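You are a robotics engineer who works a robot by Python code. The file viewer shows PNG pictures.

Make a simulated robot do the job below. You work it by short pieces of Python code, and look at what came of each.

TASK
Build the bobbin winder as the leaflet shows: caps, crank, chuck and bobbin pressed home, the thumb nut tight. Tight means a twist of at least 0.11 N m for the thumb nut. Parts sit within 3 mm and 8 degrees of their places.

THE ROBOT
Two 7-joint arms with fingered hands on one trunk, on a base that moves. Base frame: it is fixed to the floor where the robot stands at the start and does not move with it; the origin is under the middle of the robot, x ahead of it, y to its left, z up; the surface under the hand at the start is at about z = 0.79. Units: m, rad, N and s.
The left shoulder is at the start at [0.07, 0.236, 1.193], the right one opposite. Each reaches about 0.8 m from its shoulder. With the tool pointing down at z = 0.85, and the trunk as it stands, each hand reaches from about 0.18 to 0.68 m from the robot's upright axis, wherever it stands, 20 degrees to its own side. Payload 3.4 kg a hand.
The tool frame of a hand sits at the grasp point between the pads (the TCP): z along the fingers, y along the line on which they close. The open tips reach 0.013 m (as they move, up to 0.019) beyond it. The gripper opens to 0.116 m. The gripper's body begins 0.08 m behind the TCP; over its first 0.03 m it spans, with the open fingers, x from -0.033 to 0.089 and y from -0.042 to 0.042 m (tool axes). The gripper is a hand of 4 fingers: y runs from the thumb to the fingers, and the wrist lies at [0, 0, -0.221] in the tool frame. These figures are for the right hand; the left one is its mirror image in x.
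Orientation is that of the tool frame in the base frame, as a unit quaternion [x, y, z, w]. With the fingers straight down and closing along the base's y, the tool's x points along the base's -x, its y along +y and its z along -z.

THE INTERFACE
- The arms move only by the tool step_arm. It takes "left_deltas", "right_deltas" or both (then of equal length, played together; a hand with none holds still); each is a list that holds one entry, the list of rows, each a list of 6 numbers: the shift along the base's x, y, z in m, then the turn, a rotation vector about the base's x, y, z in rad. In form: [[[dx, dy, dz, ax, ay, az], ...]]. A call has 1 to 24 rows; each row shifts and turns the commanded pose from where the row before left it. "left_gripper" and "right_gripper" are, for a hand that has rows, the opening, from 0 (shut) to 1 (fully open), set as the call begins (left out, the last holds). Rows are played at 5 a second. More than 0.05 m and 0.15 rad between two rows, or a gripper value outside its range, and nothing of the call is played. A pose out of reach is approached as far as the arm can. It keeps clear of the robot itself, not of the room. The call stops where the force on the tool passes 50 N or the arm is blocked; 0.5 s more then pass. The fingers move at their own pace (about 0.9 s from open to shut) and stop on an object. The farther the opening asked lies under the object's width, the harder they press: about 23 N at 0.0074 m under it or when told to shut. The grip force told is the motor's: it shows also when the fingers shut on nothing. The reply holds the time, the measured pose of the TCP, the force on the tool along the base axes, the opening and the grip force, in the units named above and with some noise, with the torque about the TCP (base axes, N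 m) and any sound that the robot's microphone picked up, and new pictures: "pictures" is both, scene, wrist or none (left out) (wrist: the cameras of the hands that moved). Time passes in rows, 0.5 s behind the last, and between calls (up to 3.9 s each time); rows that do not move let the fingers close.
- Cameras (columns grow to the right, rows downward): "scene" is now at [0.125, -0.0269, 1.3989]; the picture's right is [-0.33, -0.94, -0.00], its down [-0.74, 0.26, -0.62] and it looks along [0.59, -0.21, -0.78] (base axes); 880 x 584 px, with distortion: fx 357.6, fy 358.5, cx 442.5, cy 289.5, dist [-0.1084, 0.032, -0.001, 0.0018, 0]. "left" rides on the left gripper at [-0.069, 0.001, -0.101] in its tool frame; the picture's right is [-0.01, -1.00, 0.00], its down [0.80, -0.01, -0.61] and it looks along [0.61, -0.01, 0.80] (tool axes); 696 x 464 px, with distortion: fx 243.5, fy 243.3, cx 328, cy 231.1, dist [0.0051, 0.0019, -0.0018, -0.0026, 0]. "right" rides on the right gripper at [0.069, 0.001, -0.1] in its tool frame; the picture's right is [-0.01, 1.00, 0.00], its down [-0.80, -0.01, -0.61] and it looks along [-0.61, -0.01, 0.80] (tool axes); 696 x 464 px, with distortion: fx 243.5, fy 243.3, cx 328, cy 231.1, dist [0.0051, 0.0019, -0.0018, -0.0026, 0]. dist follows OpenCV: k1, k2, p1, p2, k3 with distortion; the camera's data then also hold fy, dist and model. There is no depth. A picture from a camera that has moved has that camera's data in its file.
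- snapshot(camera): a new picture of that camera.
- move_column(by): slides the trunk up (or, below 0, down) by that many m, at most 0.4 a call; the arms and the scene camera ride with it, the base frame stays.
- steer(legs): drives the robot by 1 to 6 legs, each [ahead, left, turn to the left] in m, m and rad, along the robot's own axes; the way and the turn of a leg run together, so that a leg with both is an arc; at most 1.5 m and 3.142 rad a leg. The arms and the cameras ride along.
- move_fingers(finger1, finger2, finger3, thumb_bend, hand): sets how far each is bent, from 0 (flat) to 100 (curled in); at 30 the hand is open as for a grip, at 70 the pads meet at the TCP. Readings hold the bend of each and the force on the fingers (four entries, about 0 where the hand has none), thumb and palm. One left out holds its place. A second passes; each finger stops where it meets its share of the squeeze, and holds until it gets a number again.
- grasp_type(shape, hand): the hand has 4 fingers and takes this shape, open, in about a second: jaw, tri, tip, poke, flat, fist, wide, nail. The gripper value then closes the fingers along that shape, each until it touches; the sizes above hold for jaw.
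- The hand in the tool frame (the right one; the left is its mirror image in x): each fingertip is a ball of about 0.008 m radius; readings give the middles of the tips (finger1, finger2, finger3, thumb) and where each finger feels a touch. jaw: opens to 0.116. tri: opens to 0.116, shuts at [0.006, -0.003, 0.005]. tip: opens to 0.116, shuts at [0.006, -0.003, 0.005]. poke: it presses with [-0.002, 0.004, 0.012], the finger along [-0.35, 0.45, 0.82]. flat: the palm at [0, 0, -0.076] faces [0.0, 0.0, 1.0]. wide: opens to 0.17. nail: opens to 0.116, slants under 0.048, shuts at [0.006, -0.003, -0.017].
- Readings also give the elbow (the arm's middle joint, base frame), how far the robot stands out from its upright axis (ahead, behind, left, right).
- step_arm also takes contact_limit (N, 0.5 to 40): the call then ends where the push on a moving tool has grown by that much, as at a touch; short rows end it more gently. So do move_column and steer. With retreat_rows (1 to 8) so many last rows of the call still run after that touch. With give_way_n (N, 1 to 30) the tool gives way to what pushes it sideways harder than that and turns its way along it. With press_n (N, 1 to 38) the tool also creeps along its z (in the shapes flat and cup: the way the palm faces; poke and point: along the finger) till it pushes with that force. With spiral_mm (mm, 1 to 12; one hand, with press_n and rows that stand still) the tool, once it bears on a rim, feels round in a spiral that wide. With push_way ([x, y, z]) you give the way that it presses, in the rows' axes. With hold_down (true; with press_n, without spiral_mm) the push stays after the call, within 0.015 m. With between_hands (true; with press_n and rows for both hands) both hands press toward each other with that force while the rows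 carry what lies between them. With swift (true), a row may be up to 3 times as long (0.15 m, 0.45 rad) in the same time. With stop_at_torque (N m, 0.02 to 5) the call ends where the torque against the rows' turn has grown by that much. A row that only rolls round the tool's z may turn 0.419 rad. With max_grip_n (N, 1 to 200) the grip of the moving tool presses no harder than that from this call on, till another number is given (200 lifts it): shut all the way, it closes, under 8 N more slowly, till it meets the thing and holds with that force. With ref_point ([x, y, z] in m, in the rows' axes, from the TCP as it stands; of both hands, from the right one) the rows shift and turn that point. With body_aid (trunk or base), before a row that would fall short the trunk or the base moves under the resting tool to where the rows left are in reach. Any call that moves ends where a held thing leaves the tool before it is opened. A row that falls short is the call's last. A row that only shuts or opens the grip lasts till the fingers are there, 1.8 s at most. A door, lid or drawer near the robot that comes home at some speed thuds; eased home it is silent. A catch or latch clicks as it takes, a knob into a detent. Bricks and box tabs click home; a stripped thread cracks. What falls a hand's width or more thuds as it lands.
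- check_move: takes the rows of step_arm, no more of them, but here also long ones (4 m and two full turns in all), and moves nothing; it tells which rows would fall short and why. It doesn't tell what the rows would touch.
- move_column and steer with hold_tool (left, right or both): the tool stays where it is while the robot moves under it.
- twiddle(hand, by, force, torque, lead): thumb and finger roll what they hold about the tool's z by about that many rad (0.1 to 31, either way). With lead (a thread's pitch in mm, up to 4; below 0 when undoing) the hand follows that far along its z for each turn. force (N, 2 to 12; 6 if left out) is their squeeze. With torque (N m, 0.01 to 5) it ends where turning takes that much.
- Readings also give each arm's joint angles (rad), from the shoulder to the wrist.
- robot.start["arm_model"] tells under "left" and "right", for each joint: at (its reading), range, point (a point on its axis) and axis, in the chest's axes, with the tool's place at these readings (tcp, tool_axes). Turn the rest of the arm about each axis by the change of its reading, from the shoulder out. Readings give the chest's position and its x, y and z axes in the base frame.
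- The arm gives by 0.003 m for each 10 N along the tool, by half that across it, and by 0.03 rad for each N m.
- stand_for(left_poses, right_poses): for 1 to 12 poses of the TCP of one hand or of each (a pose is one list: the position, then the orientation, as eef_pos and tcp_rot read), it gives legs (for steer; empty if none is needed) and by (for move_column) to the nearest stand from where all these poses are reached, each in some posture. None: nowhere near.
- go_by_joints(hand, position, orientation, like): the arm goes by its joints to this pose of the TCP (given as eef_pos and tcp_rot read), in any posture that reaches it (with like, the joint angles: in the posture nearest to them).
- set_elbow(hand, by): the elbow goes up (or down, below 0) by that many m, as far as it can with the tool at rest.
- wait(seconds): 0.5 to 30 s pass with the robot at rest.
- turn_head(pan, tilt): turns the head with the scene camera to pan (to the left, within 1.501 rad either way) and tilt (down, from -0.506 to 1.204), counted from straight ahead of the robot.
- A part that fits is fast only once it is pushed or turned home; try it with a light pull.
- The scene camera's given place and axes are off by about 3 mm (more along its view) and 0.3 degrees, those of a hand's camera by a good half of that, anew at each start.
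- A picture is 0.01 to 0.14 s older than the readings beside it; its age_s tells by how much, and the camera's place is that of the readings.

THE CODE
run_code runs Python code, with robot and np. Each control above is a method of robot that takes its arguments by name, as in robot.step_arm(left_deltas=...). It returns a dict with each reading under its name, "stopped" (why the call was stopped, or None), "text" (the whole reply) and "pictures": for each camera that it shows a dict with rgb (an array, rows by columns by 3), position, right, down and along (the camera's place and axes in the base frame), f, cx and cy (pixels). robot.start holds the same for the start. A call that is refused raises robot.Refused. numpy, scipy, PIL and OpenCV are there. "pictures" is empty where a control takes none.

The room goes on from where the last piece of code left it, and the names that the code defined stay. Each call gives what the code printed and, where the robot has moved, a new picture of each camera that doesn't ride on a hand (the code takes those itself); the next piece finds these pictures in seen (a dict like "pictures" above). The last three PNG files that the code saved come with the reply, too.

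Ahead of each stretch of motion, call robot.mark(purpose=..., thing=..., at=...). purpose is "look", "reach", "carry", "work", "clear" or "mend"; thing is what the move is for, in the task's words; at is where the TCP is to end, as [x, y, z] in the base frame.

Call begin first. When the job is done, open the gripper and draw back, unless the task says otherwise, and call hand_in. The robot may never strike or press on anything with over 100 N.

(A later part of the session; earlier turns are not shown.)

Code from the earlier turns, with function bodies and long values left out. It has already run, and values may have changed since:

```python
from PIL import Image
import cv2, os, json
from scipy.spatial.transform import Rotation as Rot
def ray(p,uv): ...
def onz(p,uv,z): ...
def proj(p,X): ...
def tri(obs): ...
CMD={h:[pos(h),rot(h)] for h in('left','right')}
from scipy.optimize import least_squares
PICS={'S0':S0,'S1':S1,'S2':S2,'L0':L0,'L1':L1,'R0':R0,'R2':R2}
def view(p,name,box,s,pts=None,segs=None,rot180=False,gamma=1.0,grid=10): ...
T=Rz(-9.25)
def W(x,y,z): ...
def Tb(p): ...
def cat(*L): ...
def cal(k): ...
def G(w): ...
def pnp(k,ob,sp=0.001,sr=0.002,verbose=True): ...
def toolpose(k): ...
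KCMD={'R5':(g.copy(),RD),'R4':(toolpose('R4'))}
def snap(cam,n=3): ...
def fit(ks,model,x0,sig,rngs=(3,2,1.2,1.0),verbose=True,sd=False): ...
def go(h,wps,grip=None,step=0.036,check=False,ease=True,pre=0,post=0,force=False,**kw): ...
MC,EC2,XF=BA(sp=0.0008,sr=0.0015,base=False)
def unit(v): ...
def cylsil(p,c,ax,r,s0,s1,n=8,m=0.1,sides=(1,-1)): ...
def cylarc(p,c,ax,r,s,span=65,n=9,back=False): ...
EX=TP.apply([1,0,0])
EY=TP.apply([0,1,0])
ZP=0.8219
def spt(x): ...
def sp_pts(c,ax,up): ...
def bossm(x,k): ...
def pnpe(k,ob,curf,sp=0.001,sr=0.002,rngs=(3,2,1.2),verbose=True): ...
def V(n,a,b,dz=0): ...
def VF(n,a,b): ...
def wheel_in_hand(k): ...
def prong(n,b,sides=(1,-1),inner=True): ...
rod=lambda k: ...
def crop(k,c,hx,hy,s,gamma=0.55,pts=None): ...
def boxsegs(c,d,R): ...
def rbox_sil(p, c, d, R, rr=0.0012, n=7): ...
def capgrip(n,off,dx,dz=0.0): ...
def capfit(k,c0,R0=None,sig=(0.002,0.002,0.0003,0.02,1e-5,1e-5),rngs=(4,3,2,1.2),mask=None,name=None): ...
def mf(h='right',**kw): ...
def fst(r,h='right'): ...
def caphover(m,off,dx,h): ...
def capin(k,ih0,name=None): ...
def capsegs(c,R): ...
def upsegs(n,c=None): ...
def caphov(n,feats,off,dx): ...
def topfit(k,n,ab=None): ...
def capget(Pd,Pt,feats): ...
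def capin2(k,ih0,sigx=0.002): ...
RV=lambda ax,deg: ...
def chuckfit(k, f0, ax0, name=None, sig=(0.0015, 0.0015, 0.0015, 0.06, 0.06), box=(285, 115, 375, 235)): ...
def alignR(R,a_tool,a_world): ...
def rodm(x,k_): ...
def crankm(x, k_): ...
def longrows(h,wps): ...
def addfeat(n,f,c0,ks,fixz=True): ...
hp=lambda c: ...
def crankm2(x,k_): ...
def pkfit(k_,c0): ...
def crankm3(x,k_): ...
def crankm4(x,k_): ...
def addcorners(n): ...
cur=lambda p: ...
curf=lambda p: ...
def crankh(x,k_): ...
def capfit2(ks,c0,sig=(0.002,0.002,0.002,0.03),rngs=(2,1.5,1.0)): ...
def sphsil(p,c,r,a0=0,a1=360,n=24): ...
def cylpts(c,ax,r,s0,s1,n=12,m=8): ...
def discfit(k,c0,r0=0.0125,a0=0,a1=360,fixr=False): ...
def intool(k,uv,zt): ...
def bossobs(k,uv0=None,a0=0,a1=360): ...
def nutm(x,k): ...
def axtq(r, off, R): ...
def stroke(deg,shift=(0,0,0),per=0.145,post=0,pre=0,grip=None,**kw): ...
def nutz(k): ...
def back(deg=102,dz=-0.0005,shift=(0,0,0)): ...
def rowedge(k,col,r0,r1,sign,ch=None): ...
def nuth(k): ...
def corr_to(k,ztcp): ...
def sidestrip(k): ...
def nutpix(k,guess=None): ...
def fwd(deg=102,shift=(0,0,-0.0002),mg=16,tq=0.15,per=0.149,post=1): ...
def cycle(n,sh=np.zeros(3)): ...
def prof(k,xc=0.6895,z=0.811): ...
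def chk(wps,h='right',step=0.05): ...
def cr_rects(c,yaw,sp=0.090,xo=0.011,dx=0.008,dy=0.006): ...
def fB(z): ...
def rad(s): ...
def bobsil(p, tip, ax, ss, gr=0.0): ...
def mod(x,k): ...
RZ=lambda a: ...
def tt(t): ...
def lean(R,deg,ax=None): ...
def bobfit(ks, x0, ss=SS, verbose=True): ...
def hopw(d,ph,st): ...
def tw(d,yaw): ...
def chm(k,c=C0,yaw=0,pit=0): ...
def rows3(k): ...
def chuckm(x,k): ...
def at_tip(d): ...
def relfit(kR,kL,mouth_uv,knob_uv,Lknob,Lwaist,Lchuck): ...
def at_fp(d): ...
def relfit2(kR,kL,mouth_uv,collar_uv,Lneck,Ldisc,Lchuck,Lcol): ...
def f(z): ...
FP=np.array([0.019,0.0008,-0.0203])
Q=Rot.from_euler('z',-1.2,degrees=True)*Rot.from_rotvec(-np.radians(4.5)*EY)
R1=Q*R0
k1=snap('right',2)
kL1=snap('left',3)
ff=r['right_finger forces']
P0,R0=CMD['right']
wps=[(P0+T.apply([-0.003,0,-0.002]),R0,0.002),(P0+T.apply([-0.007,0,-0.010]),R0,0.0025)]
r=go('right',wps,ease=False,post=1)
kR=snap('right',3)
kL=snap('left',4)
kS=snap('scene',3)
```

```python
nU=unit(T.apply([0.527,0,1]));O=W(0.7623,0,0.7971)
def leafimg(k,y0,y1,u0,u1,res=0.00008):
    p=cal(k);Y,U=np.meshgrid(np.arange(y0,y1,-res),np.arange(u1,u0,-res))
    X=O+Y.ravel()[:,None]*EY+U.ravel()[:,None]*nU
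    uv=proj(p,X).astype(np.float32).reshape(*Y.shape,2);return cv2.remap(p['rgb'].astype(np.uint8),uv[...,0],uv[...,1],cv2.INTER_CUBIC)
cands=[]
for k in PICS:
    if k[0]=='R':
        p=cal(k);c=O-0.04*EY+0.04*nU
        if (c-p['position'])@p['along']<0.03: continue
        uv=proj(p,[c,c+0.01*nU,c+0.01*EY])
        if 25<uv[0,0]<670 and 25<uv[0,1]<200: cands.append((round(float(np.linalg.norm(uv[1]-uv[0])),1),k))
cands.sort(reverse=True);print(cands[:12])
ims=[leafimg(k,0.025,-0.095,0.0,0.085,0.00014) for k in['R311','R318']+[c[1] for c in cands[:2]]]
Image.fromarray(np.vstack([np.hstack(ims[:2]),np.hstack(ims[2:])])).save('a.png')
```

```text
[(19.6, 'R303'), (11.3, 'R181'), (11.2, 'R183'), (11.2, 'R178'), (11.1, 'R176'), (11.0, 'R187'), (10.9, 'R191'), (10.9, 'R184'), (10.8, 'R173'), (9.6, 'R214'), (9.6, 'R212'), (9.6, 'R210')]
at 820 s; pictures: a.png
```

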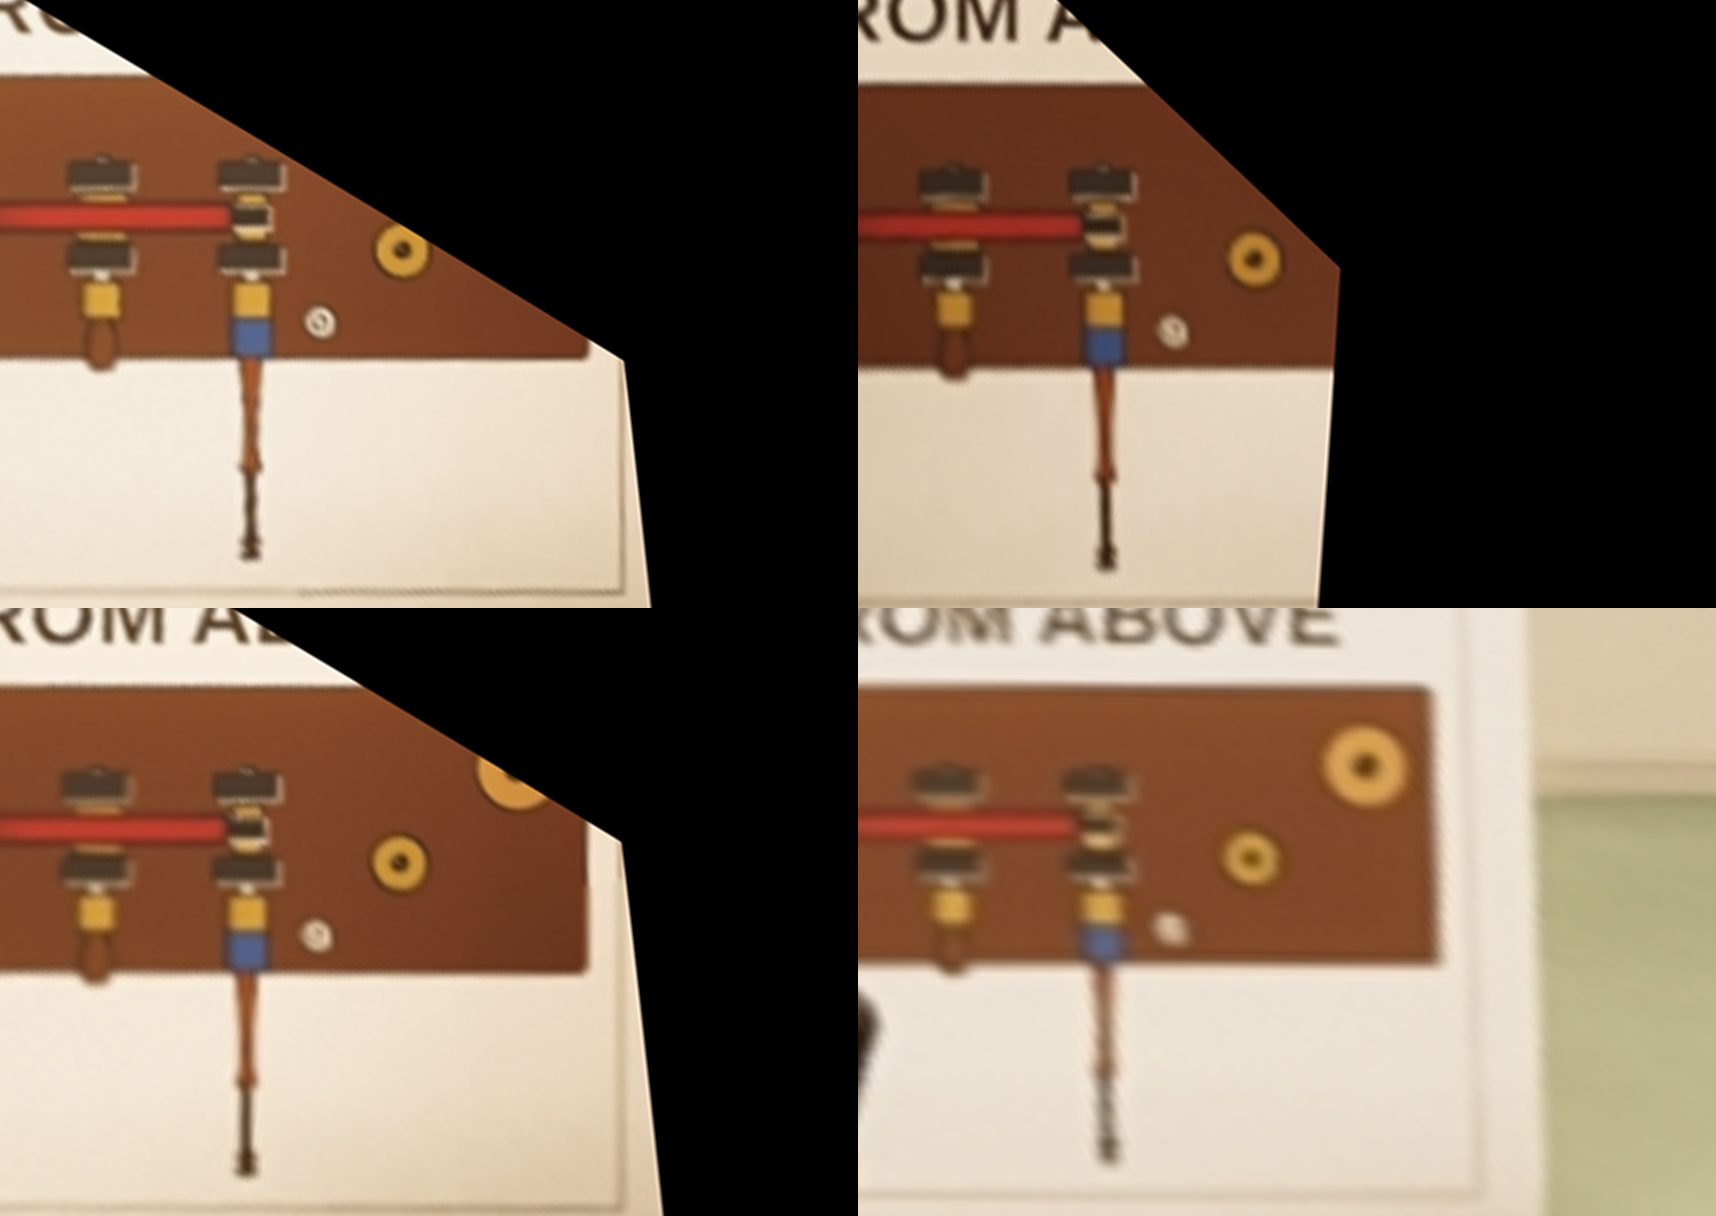

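```python
print({n:Tb(XF[n]).round(4).tolist() for n in('nt','hG','hS')})
p=cal('R367');print(proj(p,[XF['nt'],XF['hG']]))
view(p,'a.png',(230,0,570,215),4.5,grid=20,gamma=0.8,pts=[XF['nt'],XF['hG']])
for uv in((130,161.3),(250,162.5),(450,164.3),(560,165)): print(Tb(onz(p,uv,ZP)).round(4))
```

```text
{'nt': [0.5547, 0.0776, 0.855], 'hG': [0.5211, 0.1151, 0.8215], 'hS': [0.5975, 0.0233, 0.8217]}
[[519.3006  51.6631]
 [390.2273 136.848 ]]
[0.5075 0.2666 0.8219]
[0.507  0.1965 0.8219]
[0.5057 0.0778 0.8219]
[0.5049 0.0124 0.8219]
at 820 s; pictures: a.png
```

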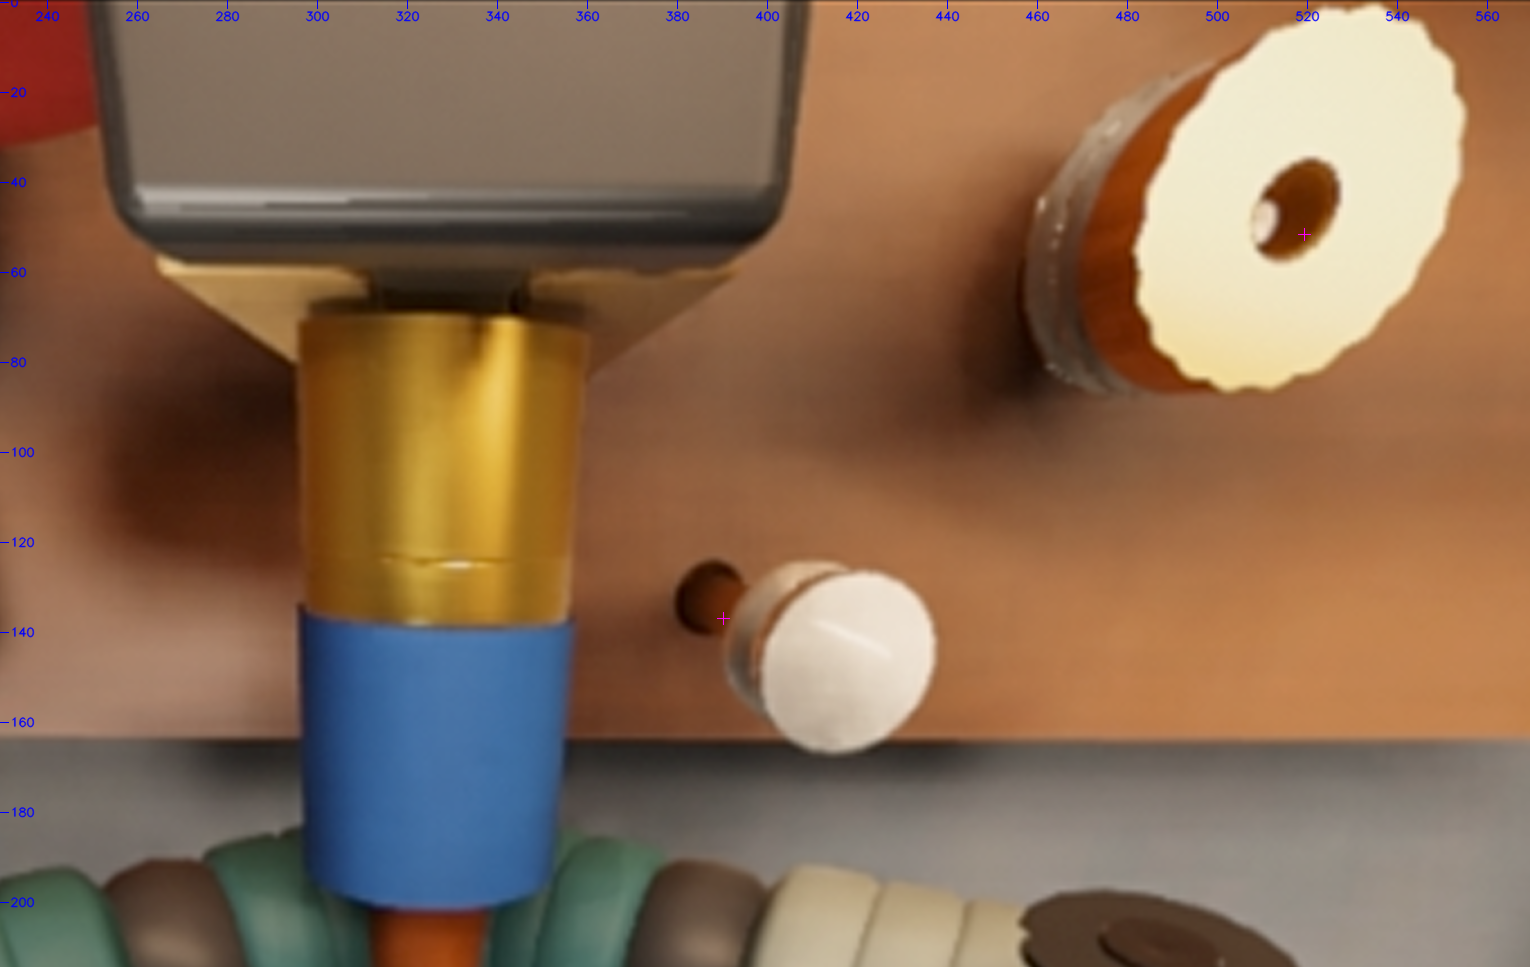

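```python
pnp('R367',{'hG':np.array([387.7,132.3]),'nt':np.array([517.5,46.0])},sp=0.002,sr=0.002)
p=cal('R367')
for uv in((130,161.3),(250,162.5),(450,164.0),(560,164.3)): print(Tb(onz(p,uv,ZP)).round(4))
def cm(x,k):
    p=cal(k);c=W(*x[:3]);ax=unit(T.apply([1,x[3],x[4]]))
    return cat(cylsil(p,c,ax,0.0092,0.005,0.016,8),cylarc(p,c,ax,0.0090,0.0,50),cylarc(p,c,ax,0.0092,0.018,50),cylsil(p,c,ax,0.009,0.021,0.030,5))
m0=Tb(onz(p,(325.7,196),0.8885))
xc=fit(['R367'],cm,[m0[0],m0[1],0.8885,-0.03,0],[0.002,0.002,0.002,0.03,0.01],rngs=(4,2,1.2,1),sd=True);print('mouth',xc.round(4))
print('near cap front top edge',Tb(onz(p,(330,43),0.9095)).round(4))
P,Rr=toolpose('R367');print('tool',Tb(P).round(4),Tb(P-KCMD['R367'][0]).round(4))
CM=W(*xc[:3]);pL=cal('L368');du=np.array([363.1,296.1])-proj(pL,CM+0.018*EX)[0];print(du)
col,res=tri([(p,(321.3,304)),(pL,np.array((305.5,294.1))-du)]);print('collar',Tb(col).round(4),res)
print('knob end by left',Tb(onz(pL,np.array((283,293.9))-du,Tb(col)[2])).round(4))
# did the plate or the left uprights move? shift between left pictures
for nm,(x0,y0,x1,y1) in {'plate corner':(335,165,375,195),'crank':(340,232,385,272),'left cap':(380,255,402,286),'wheel':(400,205,425,228),'basket':(200,60,300,110)}.items():
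    A=[cv2.cvtColor(PICS[k]['rgb'].astype(np.float32),cv2.COLOR_RGB2GRAY)[y0:y1,x0:x1] for k in('L350','L368')]
    w=np.eye(2,3,dtype=np.float32)
    try: cv2.findTransformECC(A[0],A[1],w,cv2.MOTION_TRANSLATION,(3,100,1e-5),None,1);print(nm,w[:,2].round(2))
    except Exception as e: print(nm,'fail')
```

```text
R367 pnp shift T-frame mm [-1.76 -1.35  0.03] deg [-0.03  0.07  0.07] {'hG': [0.3, 1.0], 'nt': [-0.2, -0.3]}
[0.5054 0.2652 0.8219]
[0.505  0.1951 0.8219]
[0.504  0.0764 0.8219]
[0.5035 0.011  0.8219]
med res px 0.23 n 44 sd [0.13 0.14 0.34 7.54 9.2 ]
mouth [ 0.5095  0.1499  0.8894 -0.0347 -0.0013]
near cap front top edge [0.5464 0.1482 0.9095]
tool [0.4861 0.1495 0.8564] [-0.0012 -0.0008  0.0014]
[-0.2594 -0.9773]
collar [0.4496 0.1509 0.884 ] [array([2.4, 5.7]), array([ 1.4, -1.6])]
knob end by left [0.416  0.1479 0.884 ]
plate corner [-0.08 -0.06]
crank [ 0.2  -0.36]
left cap [-0.02 -0.7 ]
wheel [ 0.02 -0.16]
basket [-0.08 -0.12]
at 820 s; pictures: none, as the robot has not moved
```

```python
off=toolpose('R367')[0]-KCMD['R367'][0];print(Tb(off))
P0,R0=CMD['right'];Rp=RZ(178.2)
FBc=np.array([0.019,0,-0.0175]);Wp=W(0.471,0.1512,0.8877);Pp=Wp-Rp.apply(FBc)
wps=[(P0+T.apply([-0.012,0.0005,0.001]),Rot.from_rotvec(np.radians(3)*EY)*R0,0.008),(Pp-off,Rp,0.01)]
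robot.mark(purpose='reach',thing='bobbin',at=Pp.tolist())
r=go('right',wps,grip=G(0.02),pre=1,post=1,ease=False,max_grip_n=3,contact_limit=3);fst(r)
kR=snap('right',4);kL=snap('left',4);print(kR,kL)
Image.fromarray(PICS[kR]['rgb'].astype(np.uint8)).save('c.png')
view(cal(kR),'a.png',(250,0,430,300),3.6,grid=20,gamma=0.8,pts=[XF['hG']])
Image.fromarray(np.vstack([view(cal(k),None,(270,265,430,320),8,gamma=0.8) for k in('L368',kL)])).save('b.png')
```

```text
[-0.0012 -0.0008  0.0014]
[823.1] r cmd=[0.4532 0.1525 0.8688] read-cmd=[-0.3 -2.   0.1] cam-cmd=[ 0.9 -1.2  1.3] rot=[ 0.2  0.1 -0.1] F'=[ 0.1 -0.6 -0.6] Tq'=[-0.01  0.02 -0.01] w=0.0198 ff=[0.1, 0.0, 0.0, 0.0, 0.0, 0.1] stop=None
[823.1] nail w=0.0198 gf=0.0 bend=[68.0, 68.0, 69.0, 48.0] ff=[0.1, 0.0, 0.0, 0.0, 0.0, 0.1] F'=[ 0.1 -0.6 -0.6] tips=[[18.4, 17.7, -17.4], [-19.2, 18.1, -16.5], [-19.0, -17.4, -16.4], [18.9, -19.0, -18.0]] touch=None
R370 L371
at 823 s; pictures: scene, c.png, a.png, b.png
```

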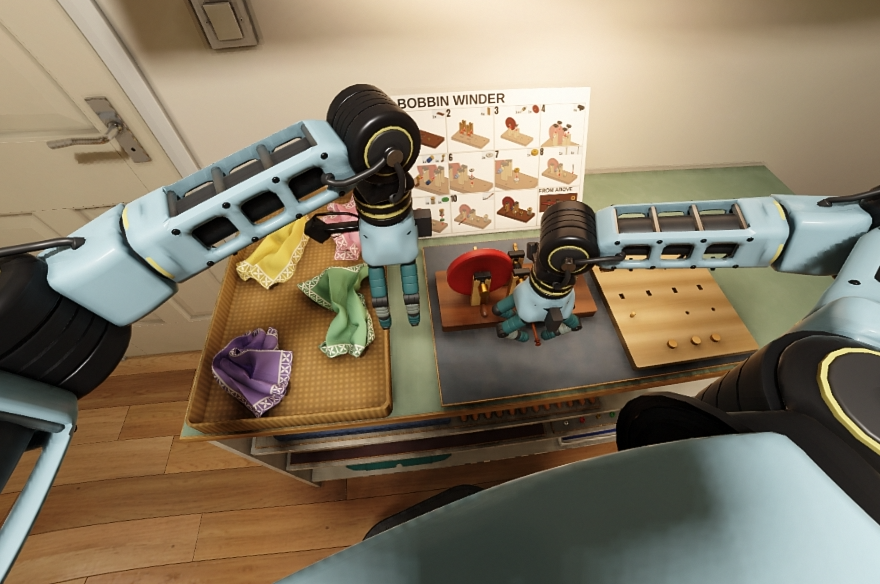

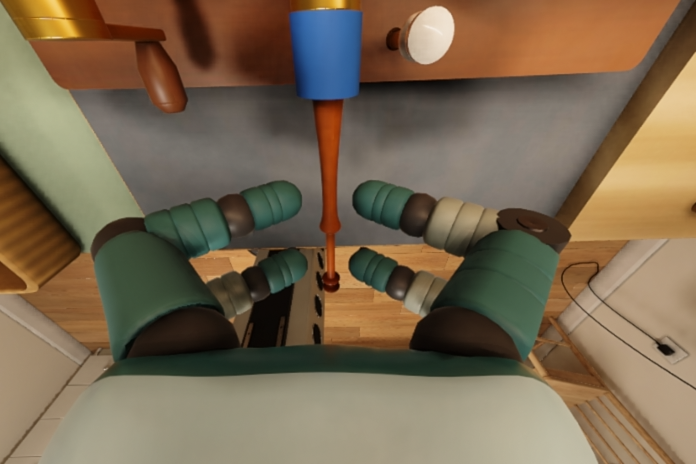

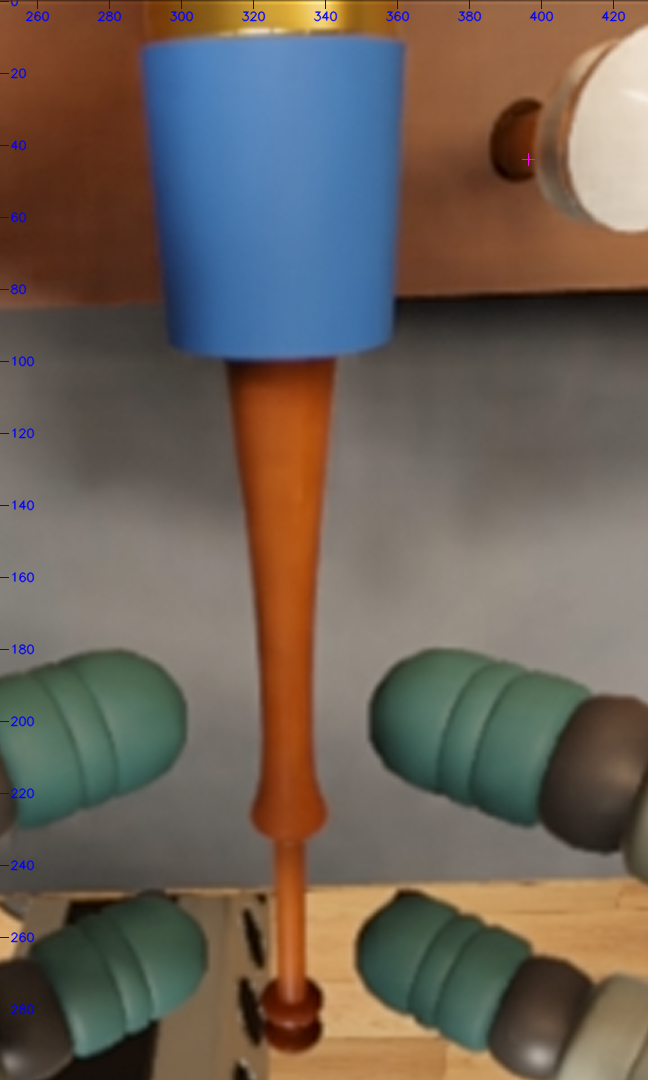

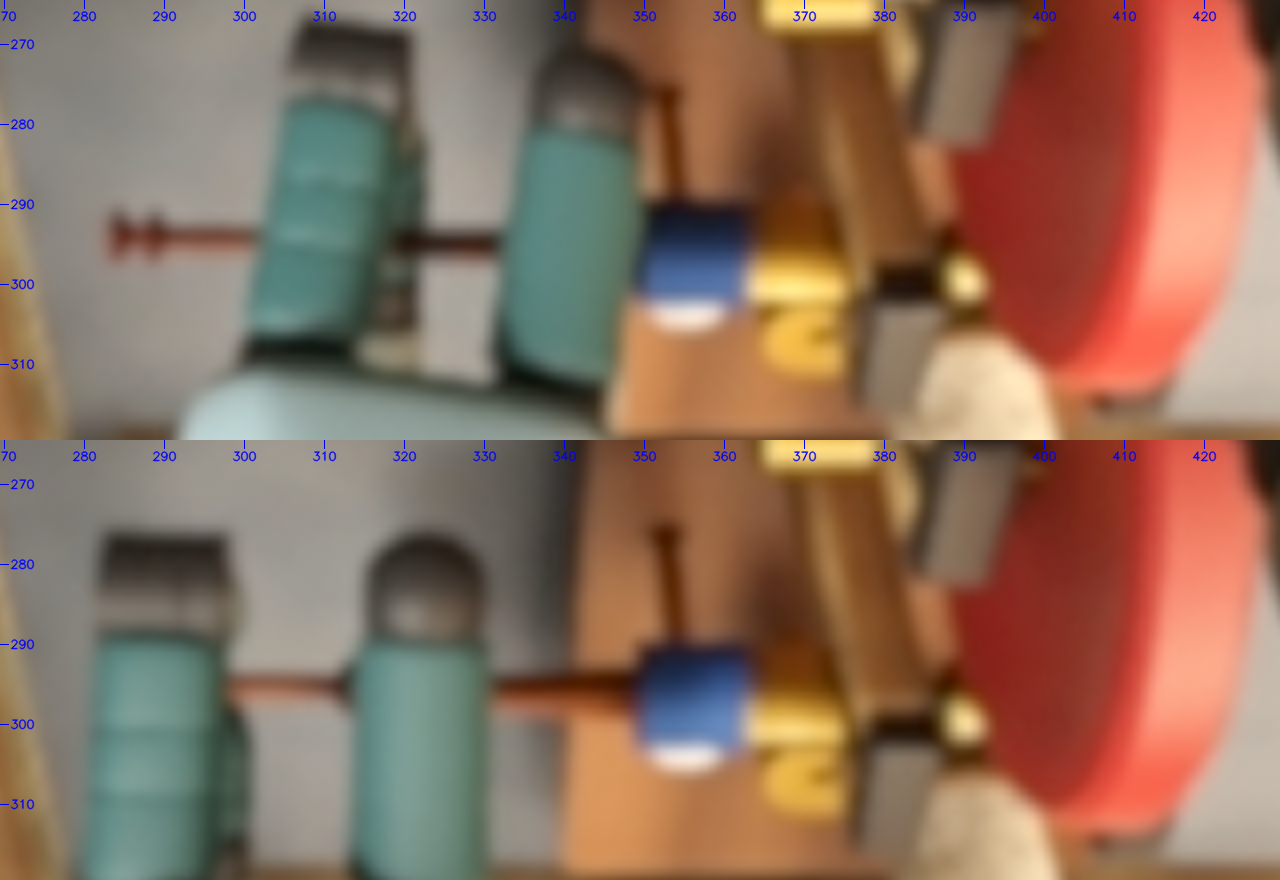

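```python
k='R370';pnp(k,{'hG':np.array([393.3,38.7])},sp=0.002,sr=0.001);p=cal(k)
for uv in((120,88.5),(260,85),(420,80.8),(600,73.5)): print(Tb(onz(p,uv,ZP)).round(4))
def cm2(x,k):
    p=cal(k);c=W(*x[:3]);ax=unit(T.apply([1,x[3],x[4]]))
    return cat(cylsil(p,c,ax,0.0092,0.002,0.016,8),cylarc(p,c,ax,0.0090,0.0,50),cylarc(p,c,ax,0.0092,0.018,50))
m0=Tb(onz(p,(327.3,95),0.8885))
xc=fit([k],cm2,[m0[0],m0[1],0.8885,-0.02,0.02],[0.002,0.002,0.002,0.03,0.005],rngs=(4,2,1.2,1),sd=True);print('mouth',xc.round(4))
P,Rr=toolpose(k);CM=W(*xc[:3]);print('tool',Tb(P).round(4),Tb(P-KCMD[k][0]).round(4),'mouth in tool',(Rr.inv().apply(CM-P)*1000).round(1))
for nm,uv,s in(('collar',(329.9,226),0.0673),('disc',(330.5,277),0.101)):
    o_,d_=ray(p,uv);t=least_squares(lambda t:np.linalg.norm(o_+d_*t[0]-CM)-(s-0.0164),[0.1]).x[0];X=o_+d_*t
    print(nm,Tb(X).round(4),(Rr.inv().apply(X-P)*1000).round(1))
```

```text
R370 pnp shift T-frame mm [-1.98 -1.61  0.32] deg [-0.  0. -0.] {'hG': [0.0, 0.0]}
[0.5046 0.2588 0.8219]
[0.5042 0.1837 0.8219]
[0.5032 0.0989 0.8219]
[0.5025 0.0067 0.8219]
med res px 0.19 n 34 sd [0.05 0.1  0.29 8.43 4.94]
mouth [ 0.5086  0.1472  0.8893 -0.0166  0.0201]
tool [0.4521 0.1497 0.8704] [-0.0011 -0.0028  0.0016] mouth in tool [ 56.5   0.8 -18.9]
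collar [0.4577 0.1481 0.8871] [  5.6   1.5 -16.7]
disc [0.424  0.1488 0.8862] [-28.1   1.7 -15.8]
at 823 s; pictures: none, as the robot has not moved
```

```python
P0,R0=CMD['right'];P1=P0+R0.apply([-0.001,0.0011,0.0002])
robot.mark(purpose='work',thing='bobbin',at=(P1-0.004*EX).tolist())
r=go('right',[(P1,R0)],grip=G(0.004),post=5,max_grip_n=3);fst(r)
k1=snap('right',2)
r=go('right',[(P1-0.0042*EX,R0,0.0015)],ease=False,post=1,contact_limit=3);fst(r);print(r.get('heard'))
kR=snap('right',4);kL=snap('left',4);print(k1,kR,kL)
Image.fromarray(np.hstack([view(cal(k),None,(270,0,430,300),3.4,grid=20,gamma=0.8) for k in(k1,kR)])).save('a.png')
Image.fromarray(np.vstack([view(cal(k),None,(270,275,430,320),8,gamma=0.8) for k in('L350','L371',kL)])).save('b.png')
```

```text
[824.7] r cmd=[0.4522 0.1515 0.8686] read-cmd=[-0.3 -1.1  1. ] cam-cmd=[ 0.4 -1.4 -0.1] rot=[ 0.2  0.1 -0.1] F'=[-0.8  0.2 -0.3] Tq'=[ 0.04 -0.01  0.01] w=0.0054 ff=[0.6, 0.6, 0.4, 0.0, 0.7, 0.0] stop=None
[824.7] nail w=0.0054 gf=2.9 bend=[74.0, 74.0, 75.0, 49.0] ff=[0.6, 0.6, 0.4, 0.0, 0.7, 0.0] F'=[-0.8  0.2 -0.3] tips=[[18.2, 10.1, -18.5], [-19.0, 10.1, -18.4], [-18.7, -9.7, -18.6], [18.6, -9.9, -18.2]] touch=[[0.0199, 0.0024, -0.0172], [-0.0191, 0.0019, -0.0175], [-0.0189, -0.0014, -0.0183], [0.0192, -0.0032, -0.0178]]
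[825.7] r cmd=[0.448  0.1514 0.8686] read-cmd=[-0.8 -0.8  0.4] cam-cmd=[ 0.4 -1.  -0.3] rot=[ 0.2  0.1 -0. ] F'=[ 0.7 -0.4 -0.2] Tq'=[0.02 0.02 0.  ] w=0.0047 ff=[1.3, 0.6, 0.8, 0.0, 1.2, 0.0] stop=None
[825.7] nail w=0.0047 gf=1.9 bend=[74.0, 74.0, 75.0, 49.0] ff=[1.3, 0.6, 0.8, 0.0, 1.2, 0.0] F'=[ 0.7 -0.4 -0.2] tips=[[18.9, 9.9, -18.0], [-19.6, 9.5, -18.6], [-18.6, -9.0, -17.5], [18.6, -9.9, -18.2]] touch=[[0.0191, 0.0034, -0.0178], [-0.0193, 0.0022, -0.017], [-0.019, -0.0018, -0.0169], [0.0194, -0.0022, -0.0178]]
None
R372 R373 L374
at 826 s; pictures: scene, a.png, b.png
```

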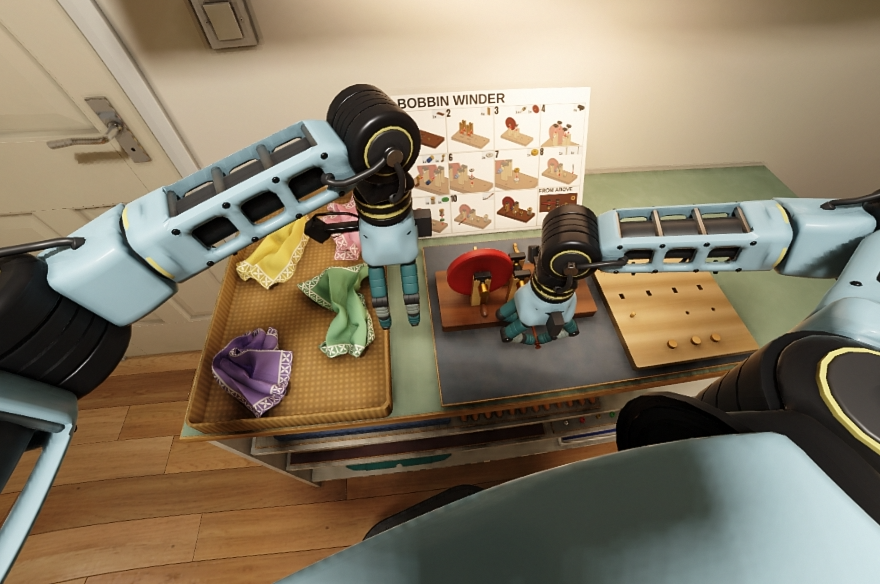

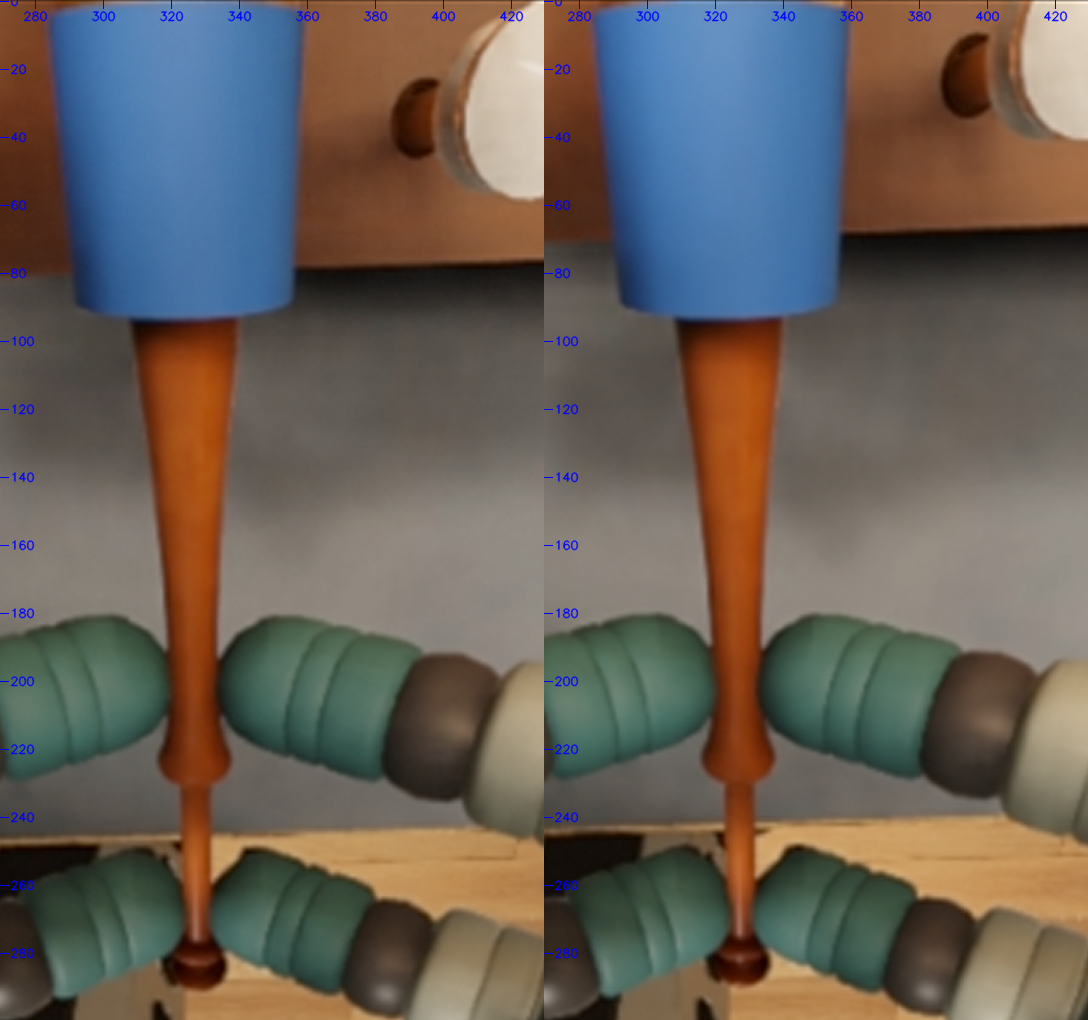

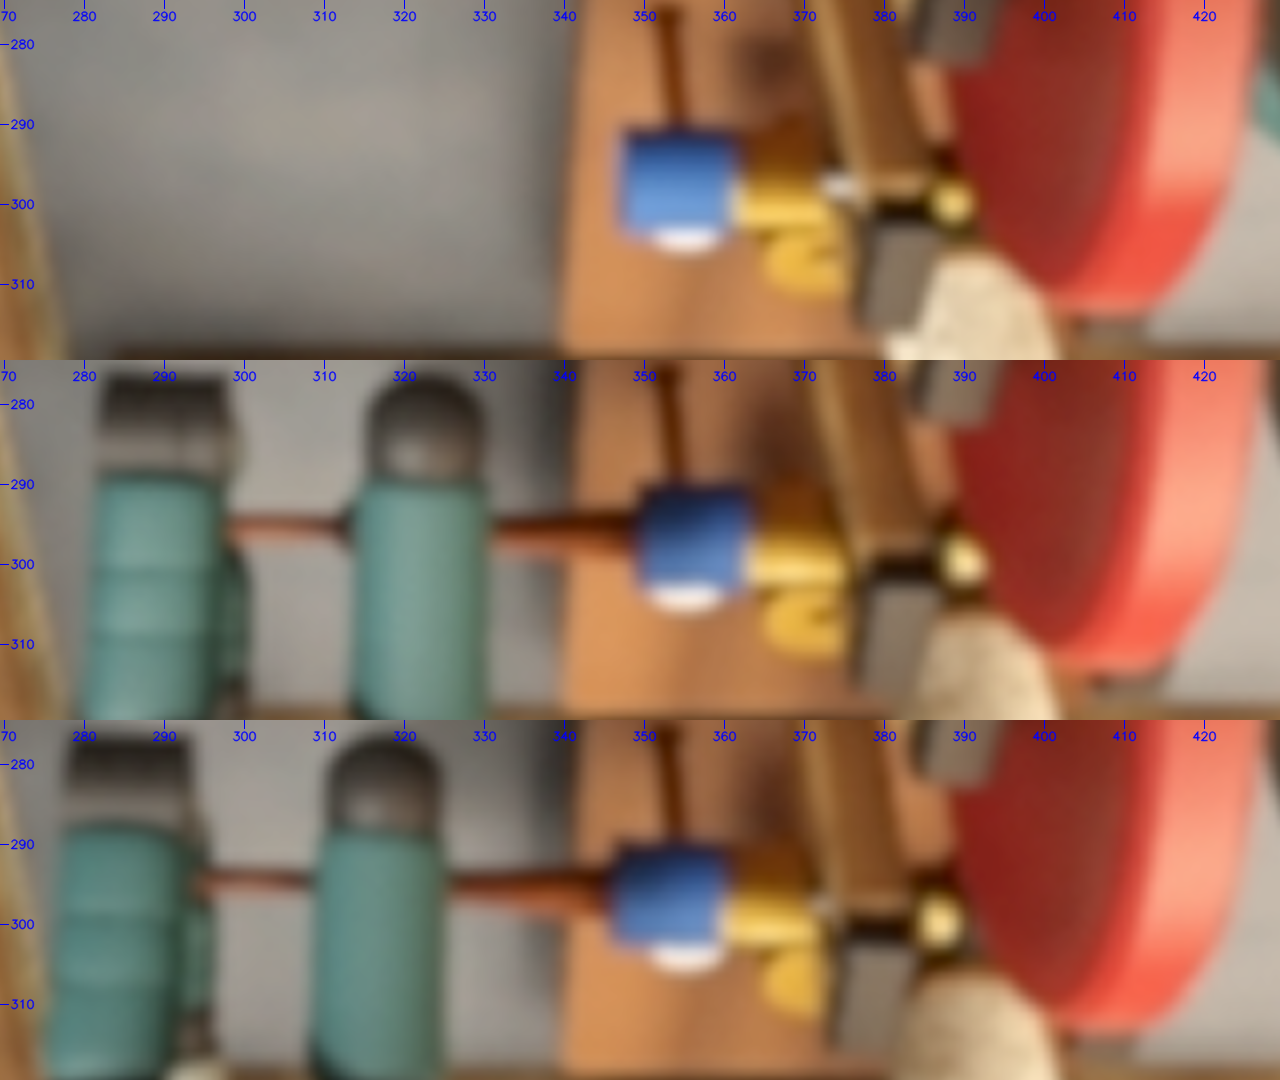

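```python
P0,R0=CMD['right']
robot.mark(purpose='work',thing='bobbin',at=(P0-0.0045*EX).tolist())
r=go('right',[(P0-0.0045*EX,R0,0.0015)],ease=False,post=1,contact_limit=3);fst(r);print(r.get('heard'))
kR=snap('right',3);kL=snap('left',5);print(kR,kL)
Image.fromarray(np.hstack([view(cal(k),None,(270,0,430,300),3.4,grid=20,gamma=0.8) for k in('R373',kR)])).save('a.png')
Image.fromarray(np.vstack([view(cal(k),None,(335,283,425,323),14,gamma=0.8,grid=5) for k in('L350','L374',kL)])).save('b.png')
```

```text
[827.2] r cmd=[0.4435 0.1514 0.8686] read-cmd=[-0.  -1.2  0. ] cam-cmd=[ 0.8 -1.   2.5] rot=[ 0.2  0.1 -0.1] F'=[1.2 0.6 0.3] Tq'=[-0.    0.02 -0.01] w=0.0047 ff=[0.8, 0.8, 0.4, 0.1, 1.2, 0.1] stop=None
[827.2] nail w=0.0047 gf=2.7 bend=[74.0, 74.0, 75.0, 49.0] ff=[0.8, 0.8, 0.4, 0.1, 1.2, 0.1] F'=[1.2 0.6 0.3] tips=[[18.9, 9.9, -18.0], [-19.6, 9.5, -18.6], [-18.5, -9.2, -19.0], [18.6, -9.9, -18.2]] touch=[[0.0193, 0.0029, -0.0187], [-0.0194, 0.0024, -0.0166], [-0.0181, -0.0022, -0.017], [0.0191, -0.003, -0.0181]]
None
R375 L376
at 827 s; pictures: scene, a.png, b.png
```

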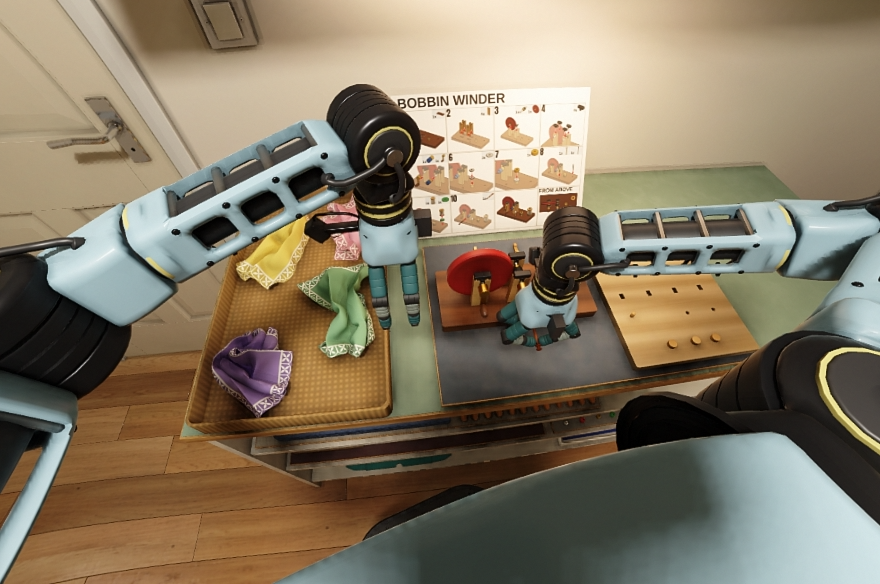

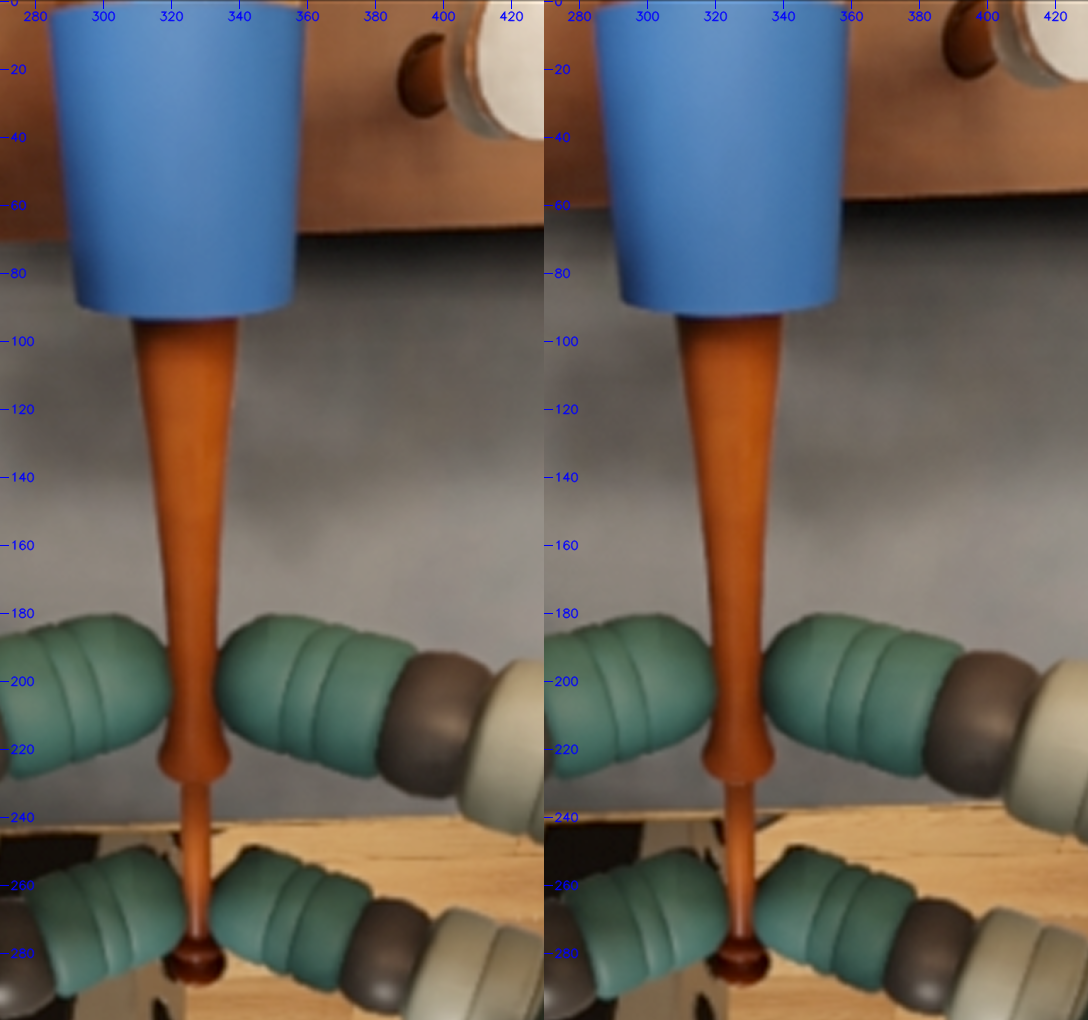

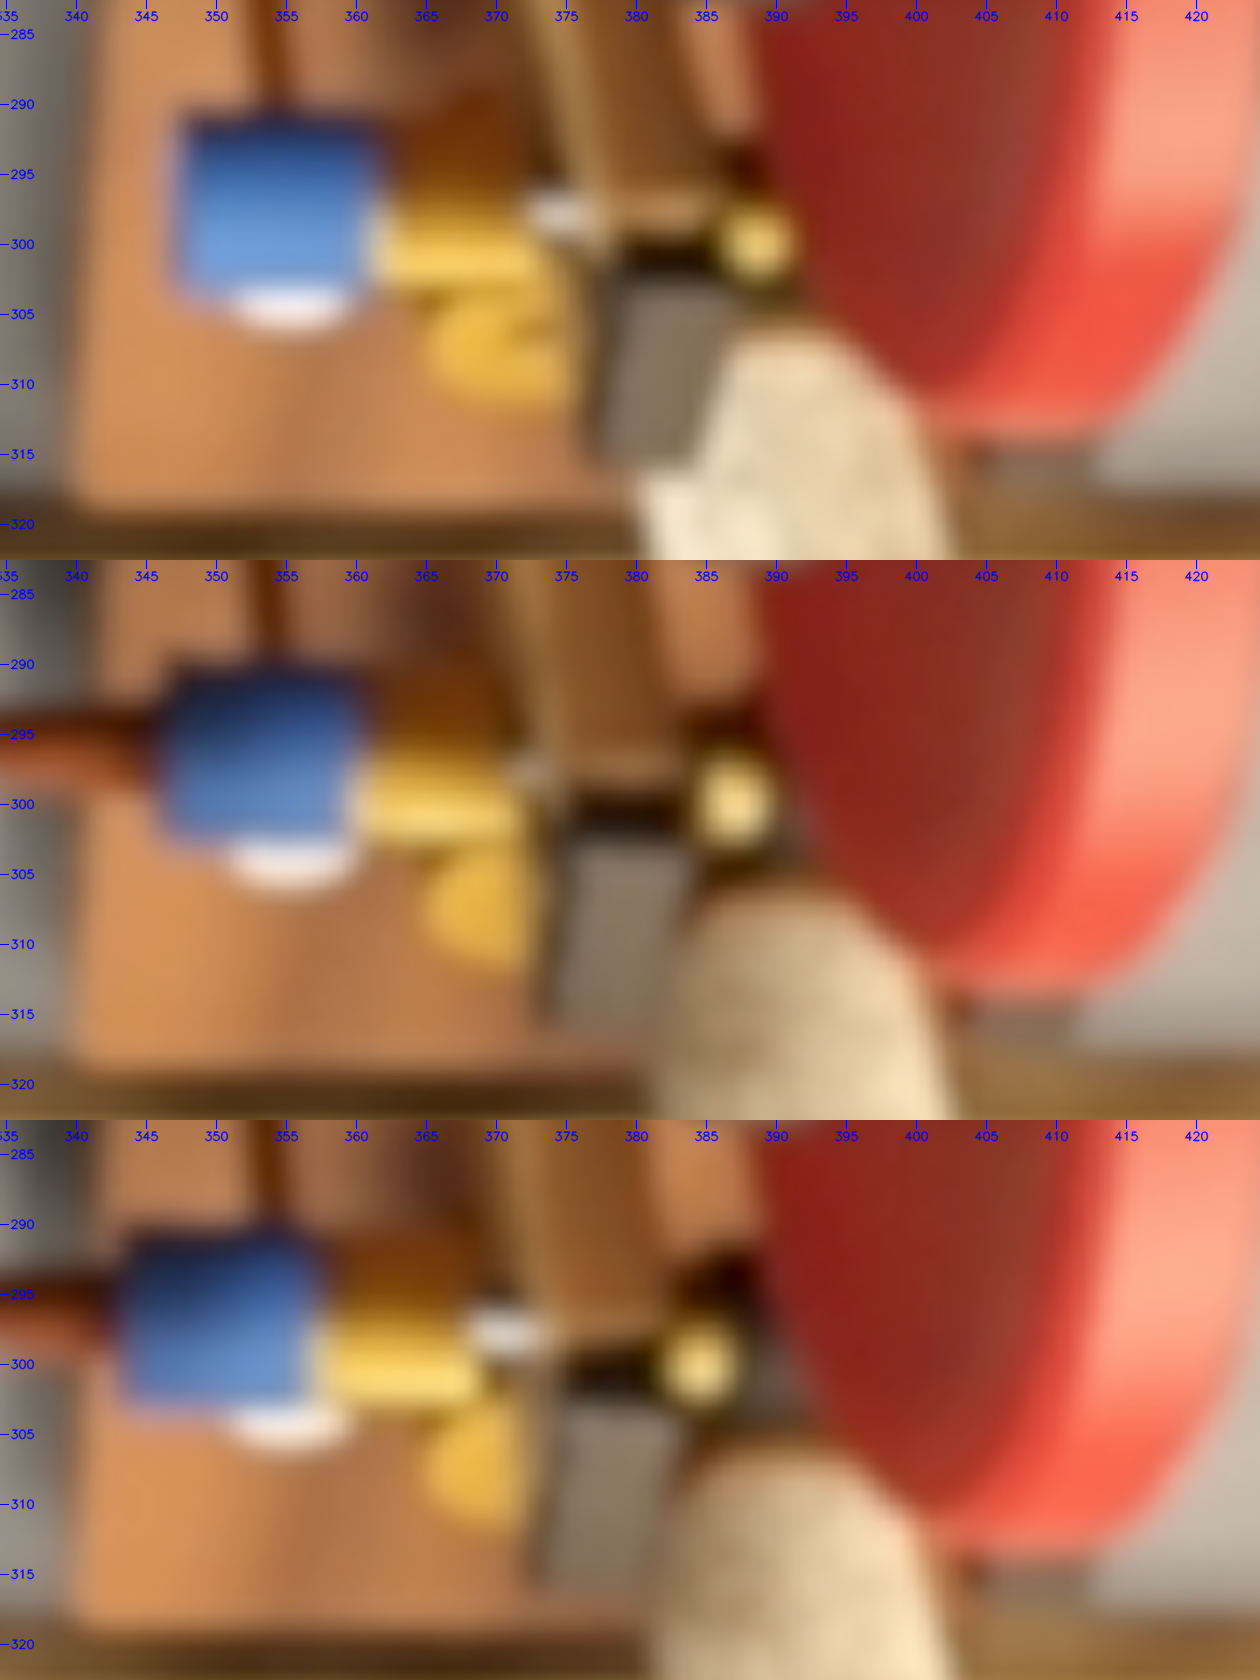

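```python
print(CMD['right'], Tb(CMD['right'][0]) if isinstance(CMD['right'],(tuple,list)) else None)
```

```text
[array([0.462 , 0.0782, 0.8686]), Rotation.from_matrix(array([[ 0.9823, -0.1874,  0.    ],
                            [-0.1874, -0.9823,  0.    ],
                            [-0.    ,  0.    , -1.    ]]))] [0.4435 0.1514 0.8686]
at 827 s; pictures: none, as the robot has not moved
```

```python
tgt=W(0.4478,0.1514,0.8686)
robot.mark(purpose="work",thing="bobbin",at=[float(v) for v in tgt])
r=go('right',[(tgt,CMD['right'][1])],step=0.0015,ease=False,contact_limit=3)
fst(r)
kL=snap('left',4);kR=snap('right',4);print(kL,kR)
a=view(cal(kL),None,(335,283,425,323),14);b=view(cal('L350'),None,(335,283,425,323),14)
Image.fromarray(np.vstack([a,b])).save('a.png')
view(cal(kL),'b.png',(230,230,470,390),5)
view(cal(kR),'c.png',(0,0,696,464),1.6,grid=50)
```

```text
[828.2] r cmd=[0.4478 0.1514 0.8686] read-cmd=[-1.3  0.8  2. ] cam-cmd=[-0.9  0.6  1.3] rot=[0.2 0.2 0. ] F'=[-0.2 -0.5 -0.5] Tq'=[-0.01  0.03 -0.02] w=0.0043 ff=[1.2, 0.7, 0.9, 0.1, 1.1, 0.0] stop=None
[828.2] nail w=0.0043 gf=1.6 bend=[74.0, 75.0, 75.0, 49.0] ff=[1.2, 0.7, 0.9, 0.1, 1.1, 0.0] F'=[-0.2 -0.5 -0.5] tips=[[18.9, 9.9, -18.0], [-19.6, 9.5, -18.6], [-18.7, -8.8, -17.9], [18.6, -9.9, -18.2]] touch=[[0.0187, 0.0029, -0.0182], [-0.0193, 0.002, -0.0164], [-0.0189, -0.0017, -0.0172], [0.0189, -0.0029, -0.0181]]
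L377 R378
at 828 s; pictures: scene, a.png, b.png, c.png
```

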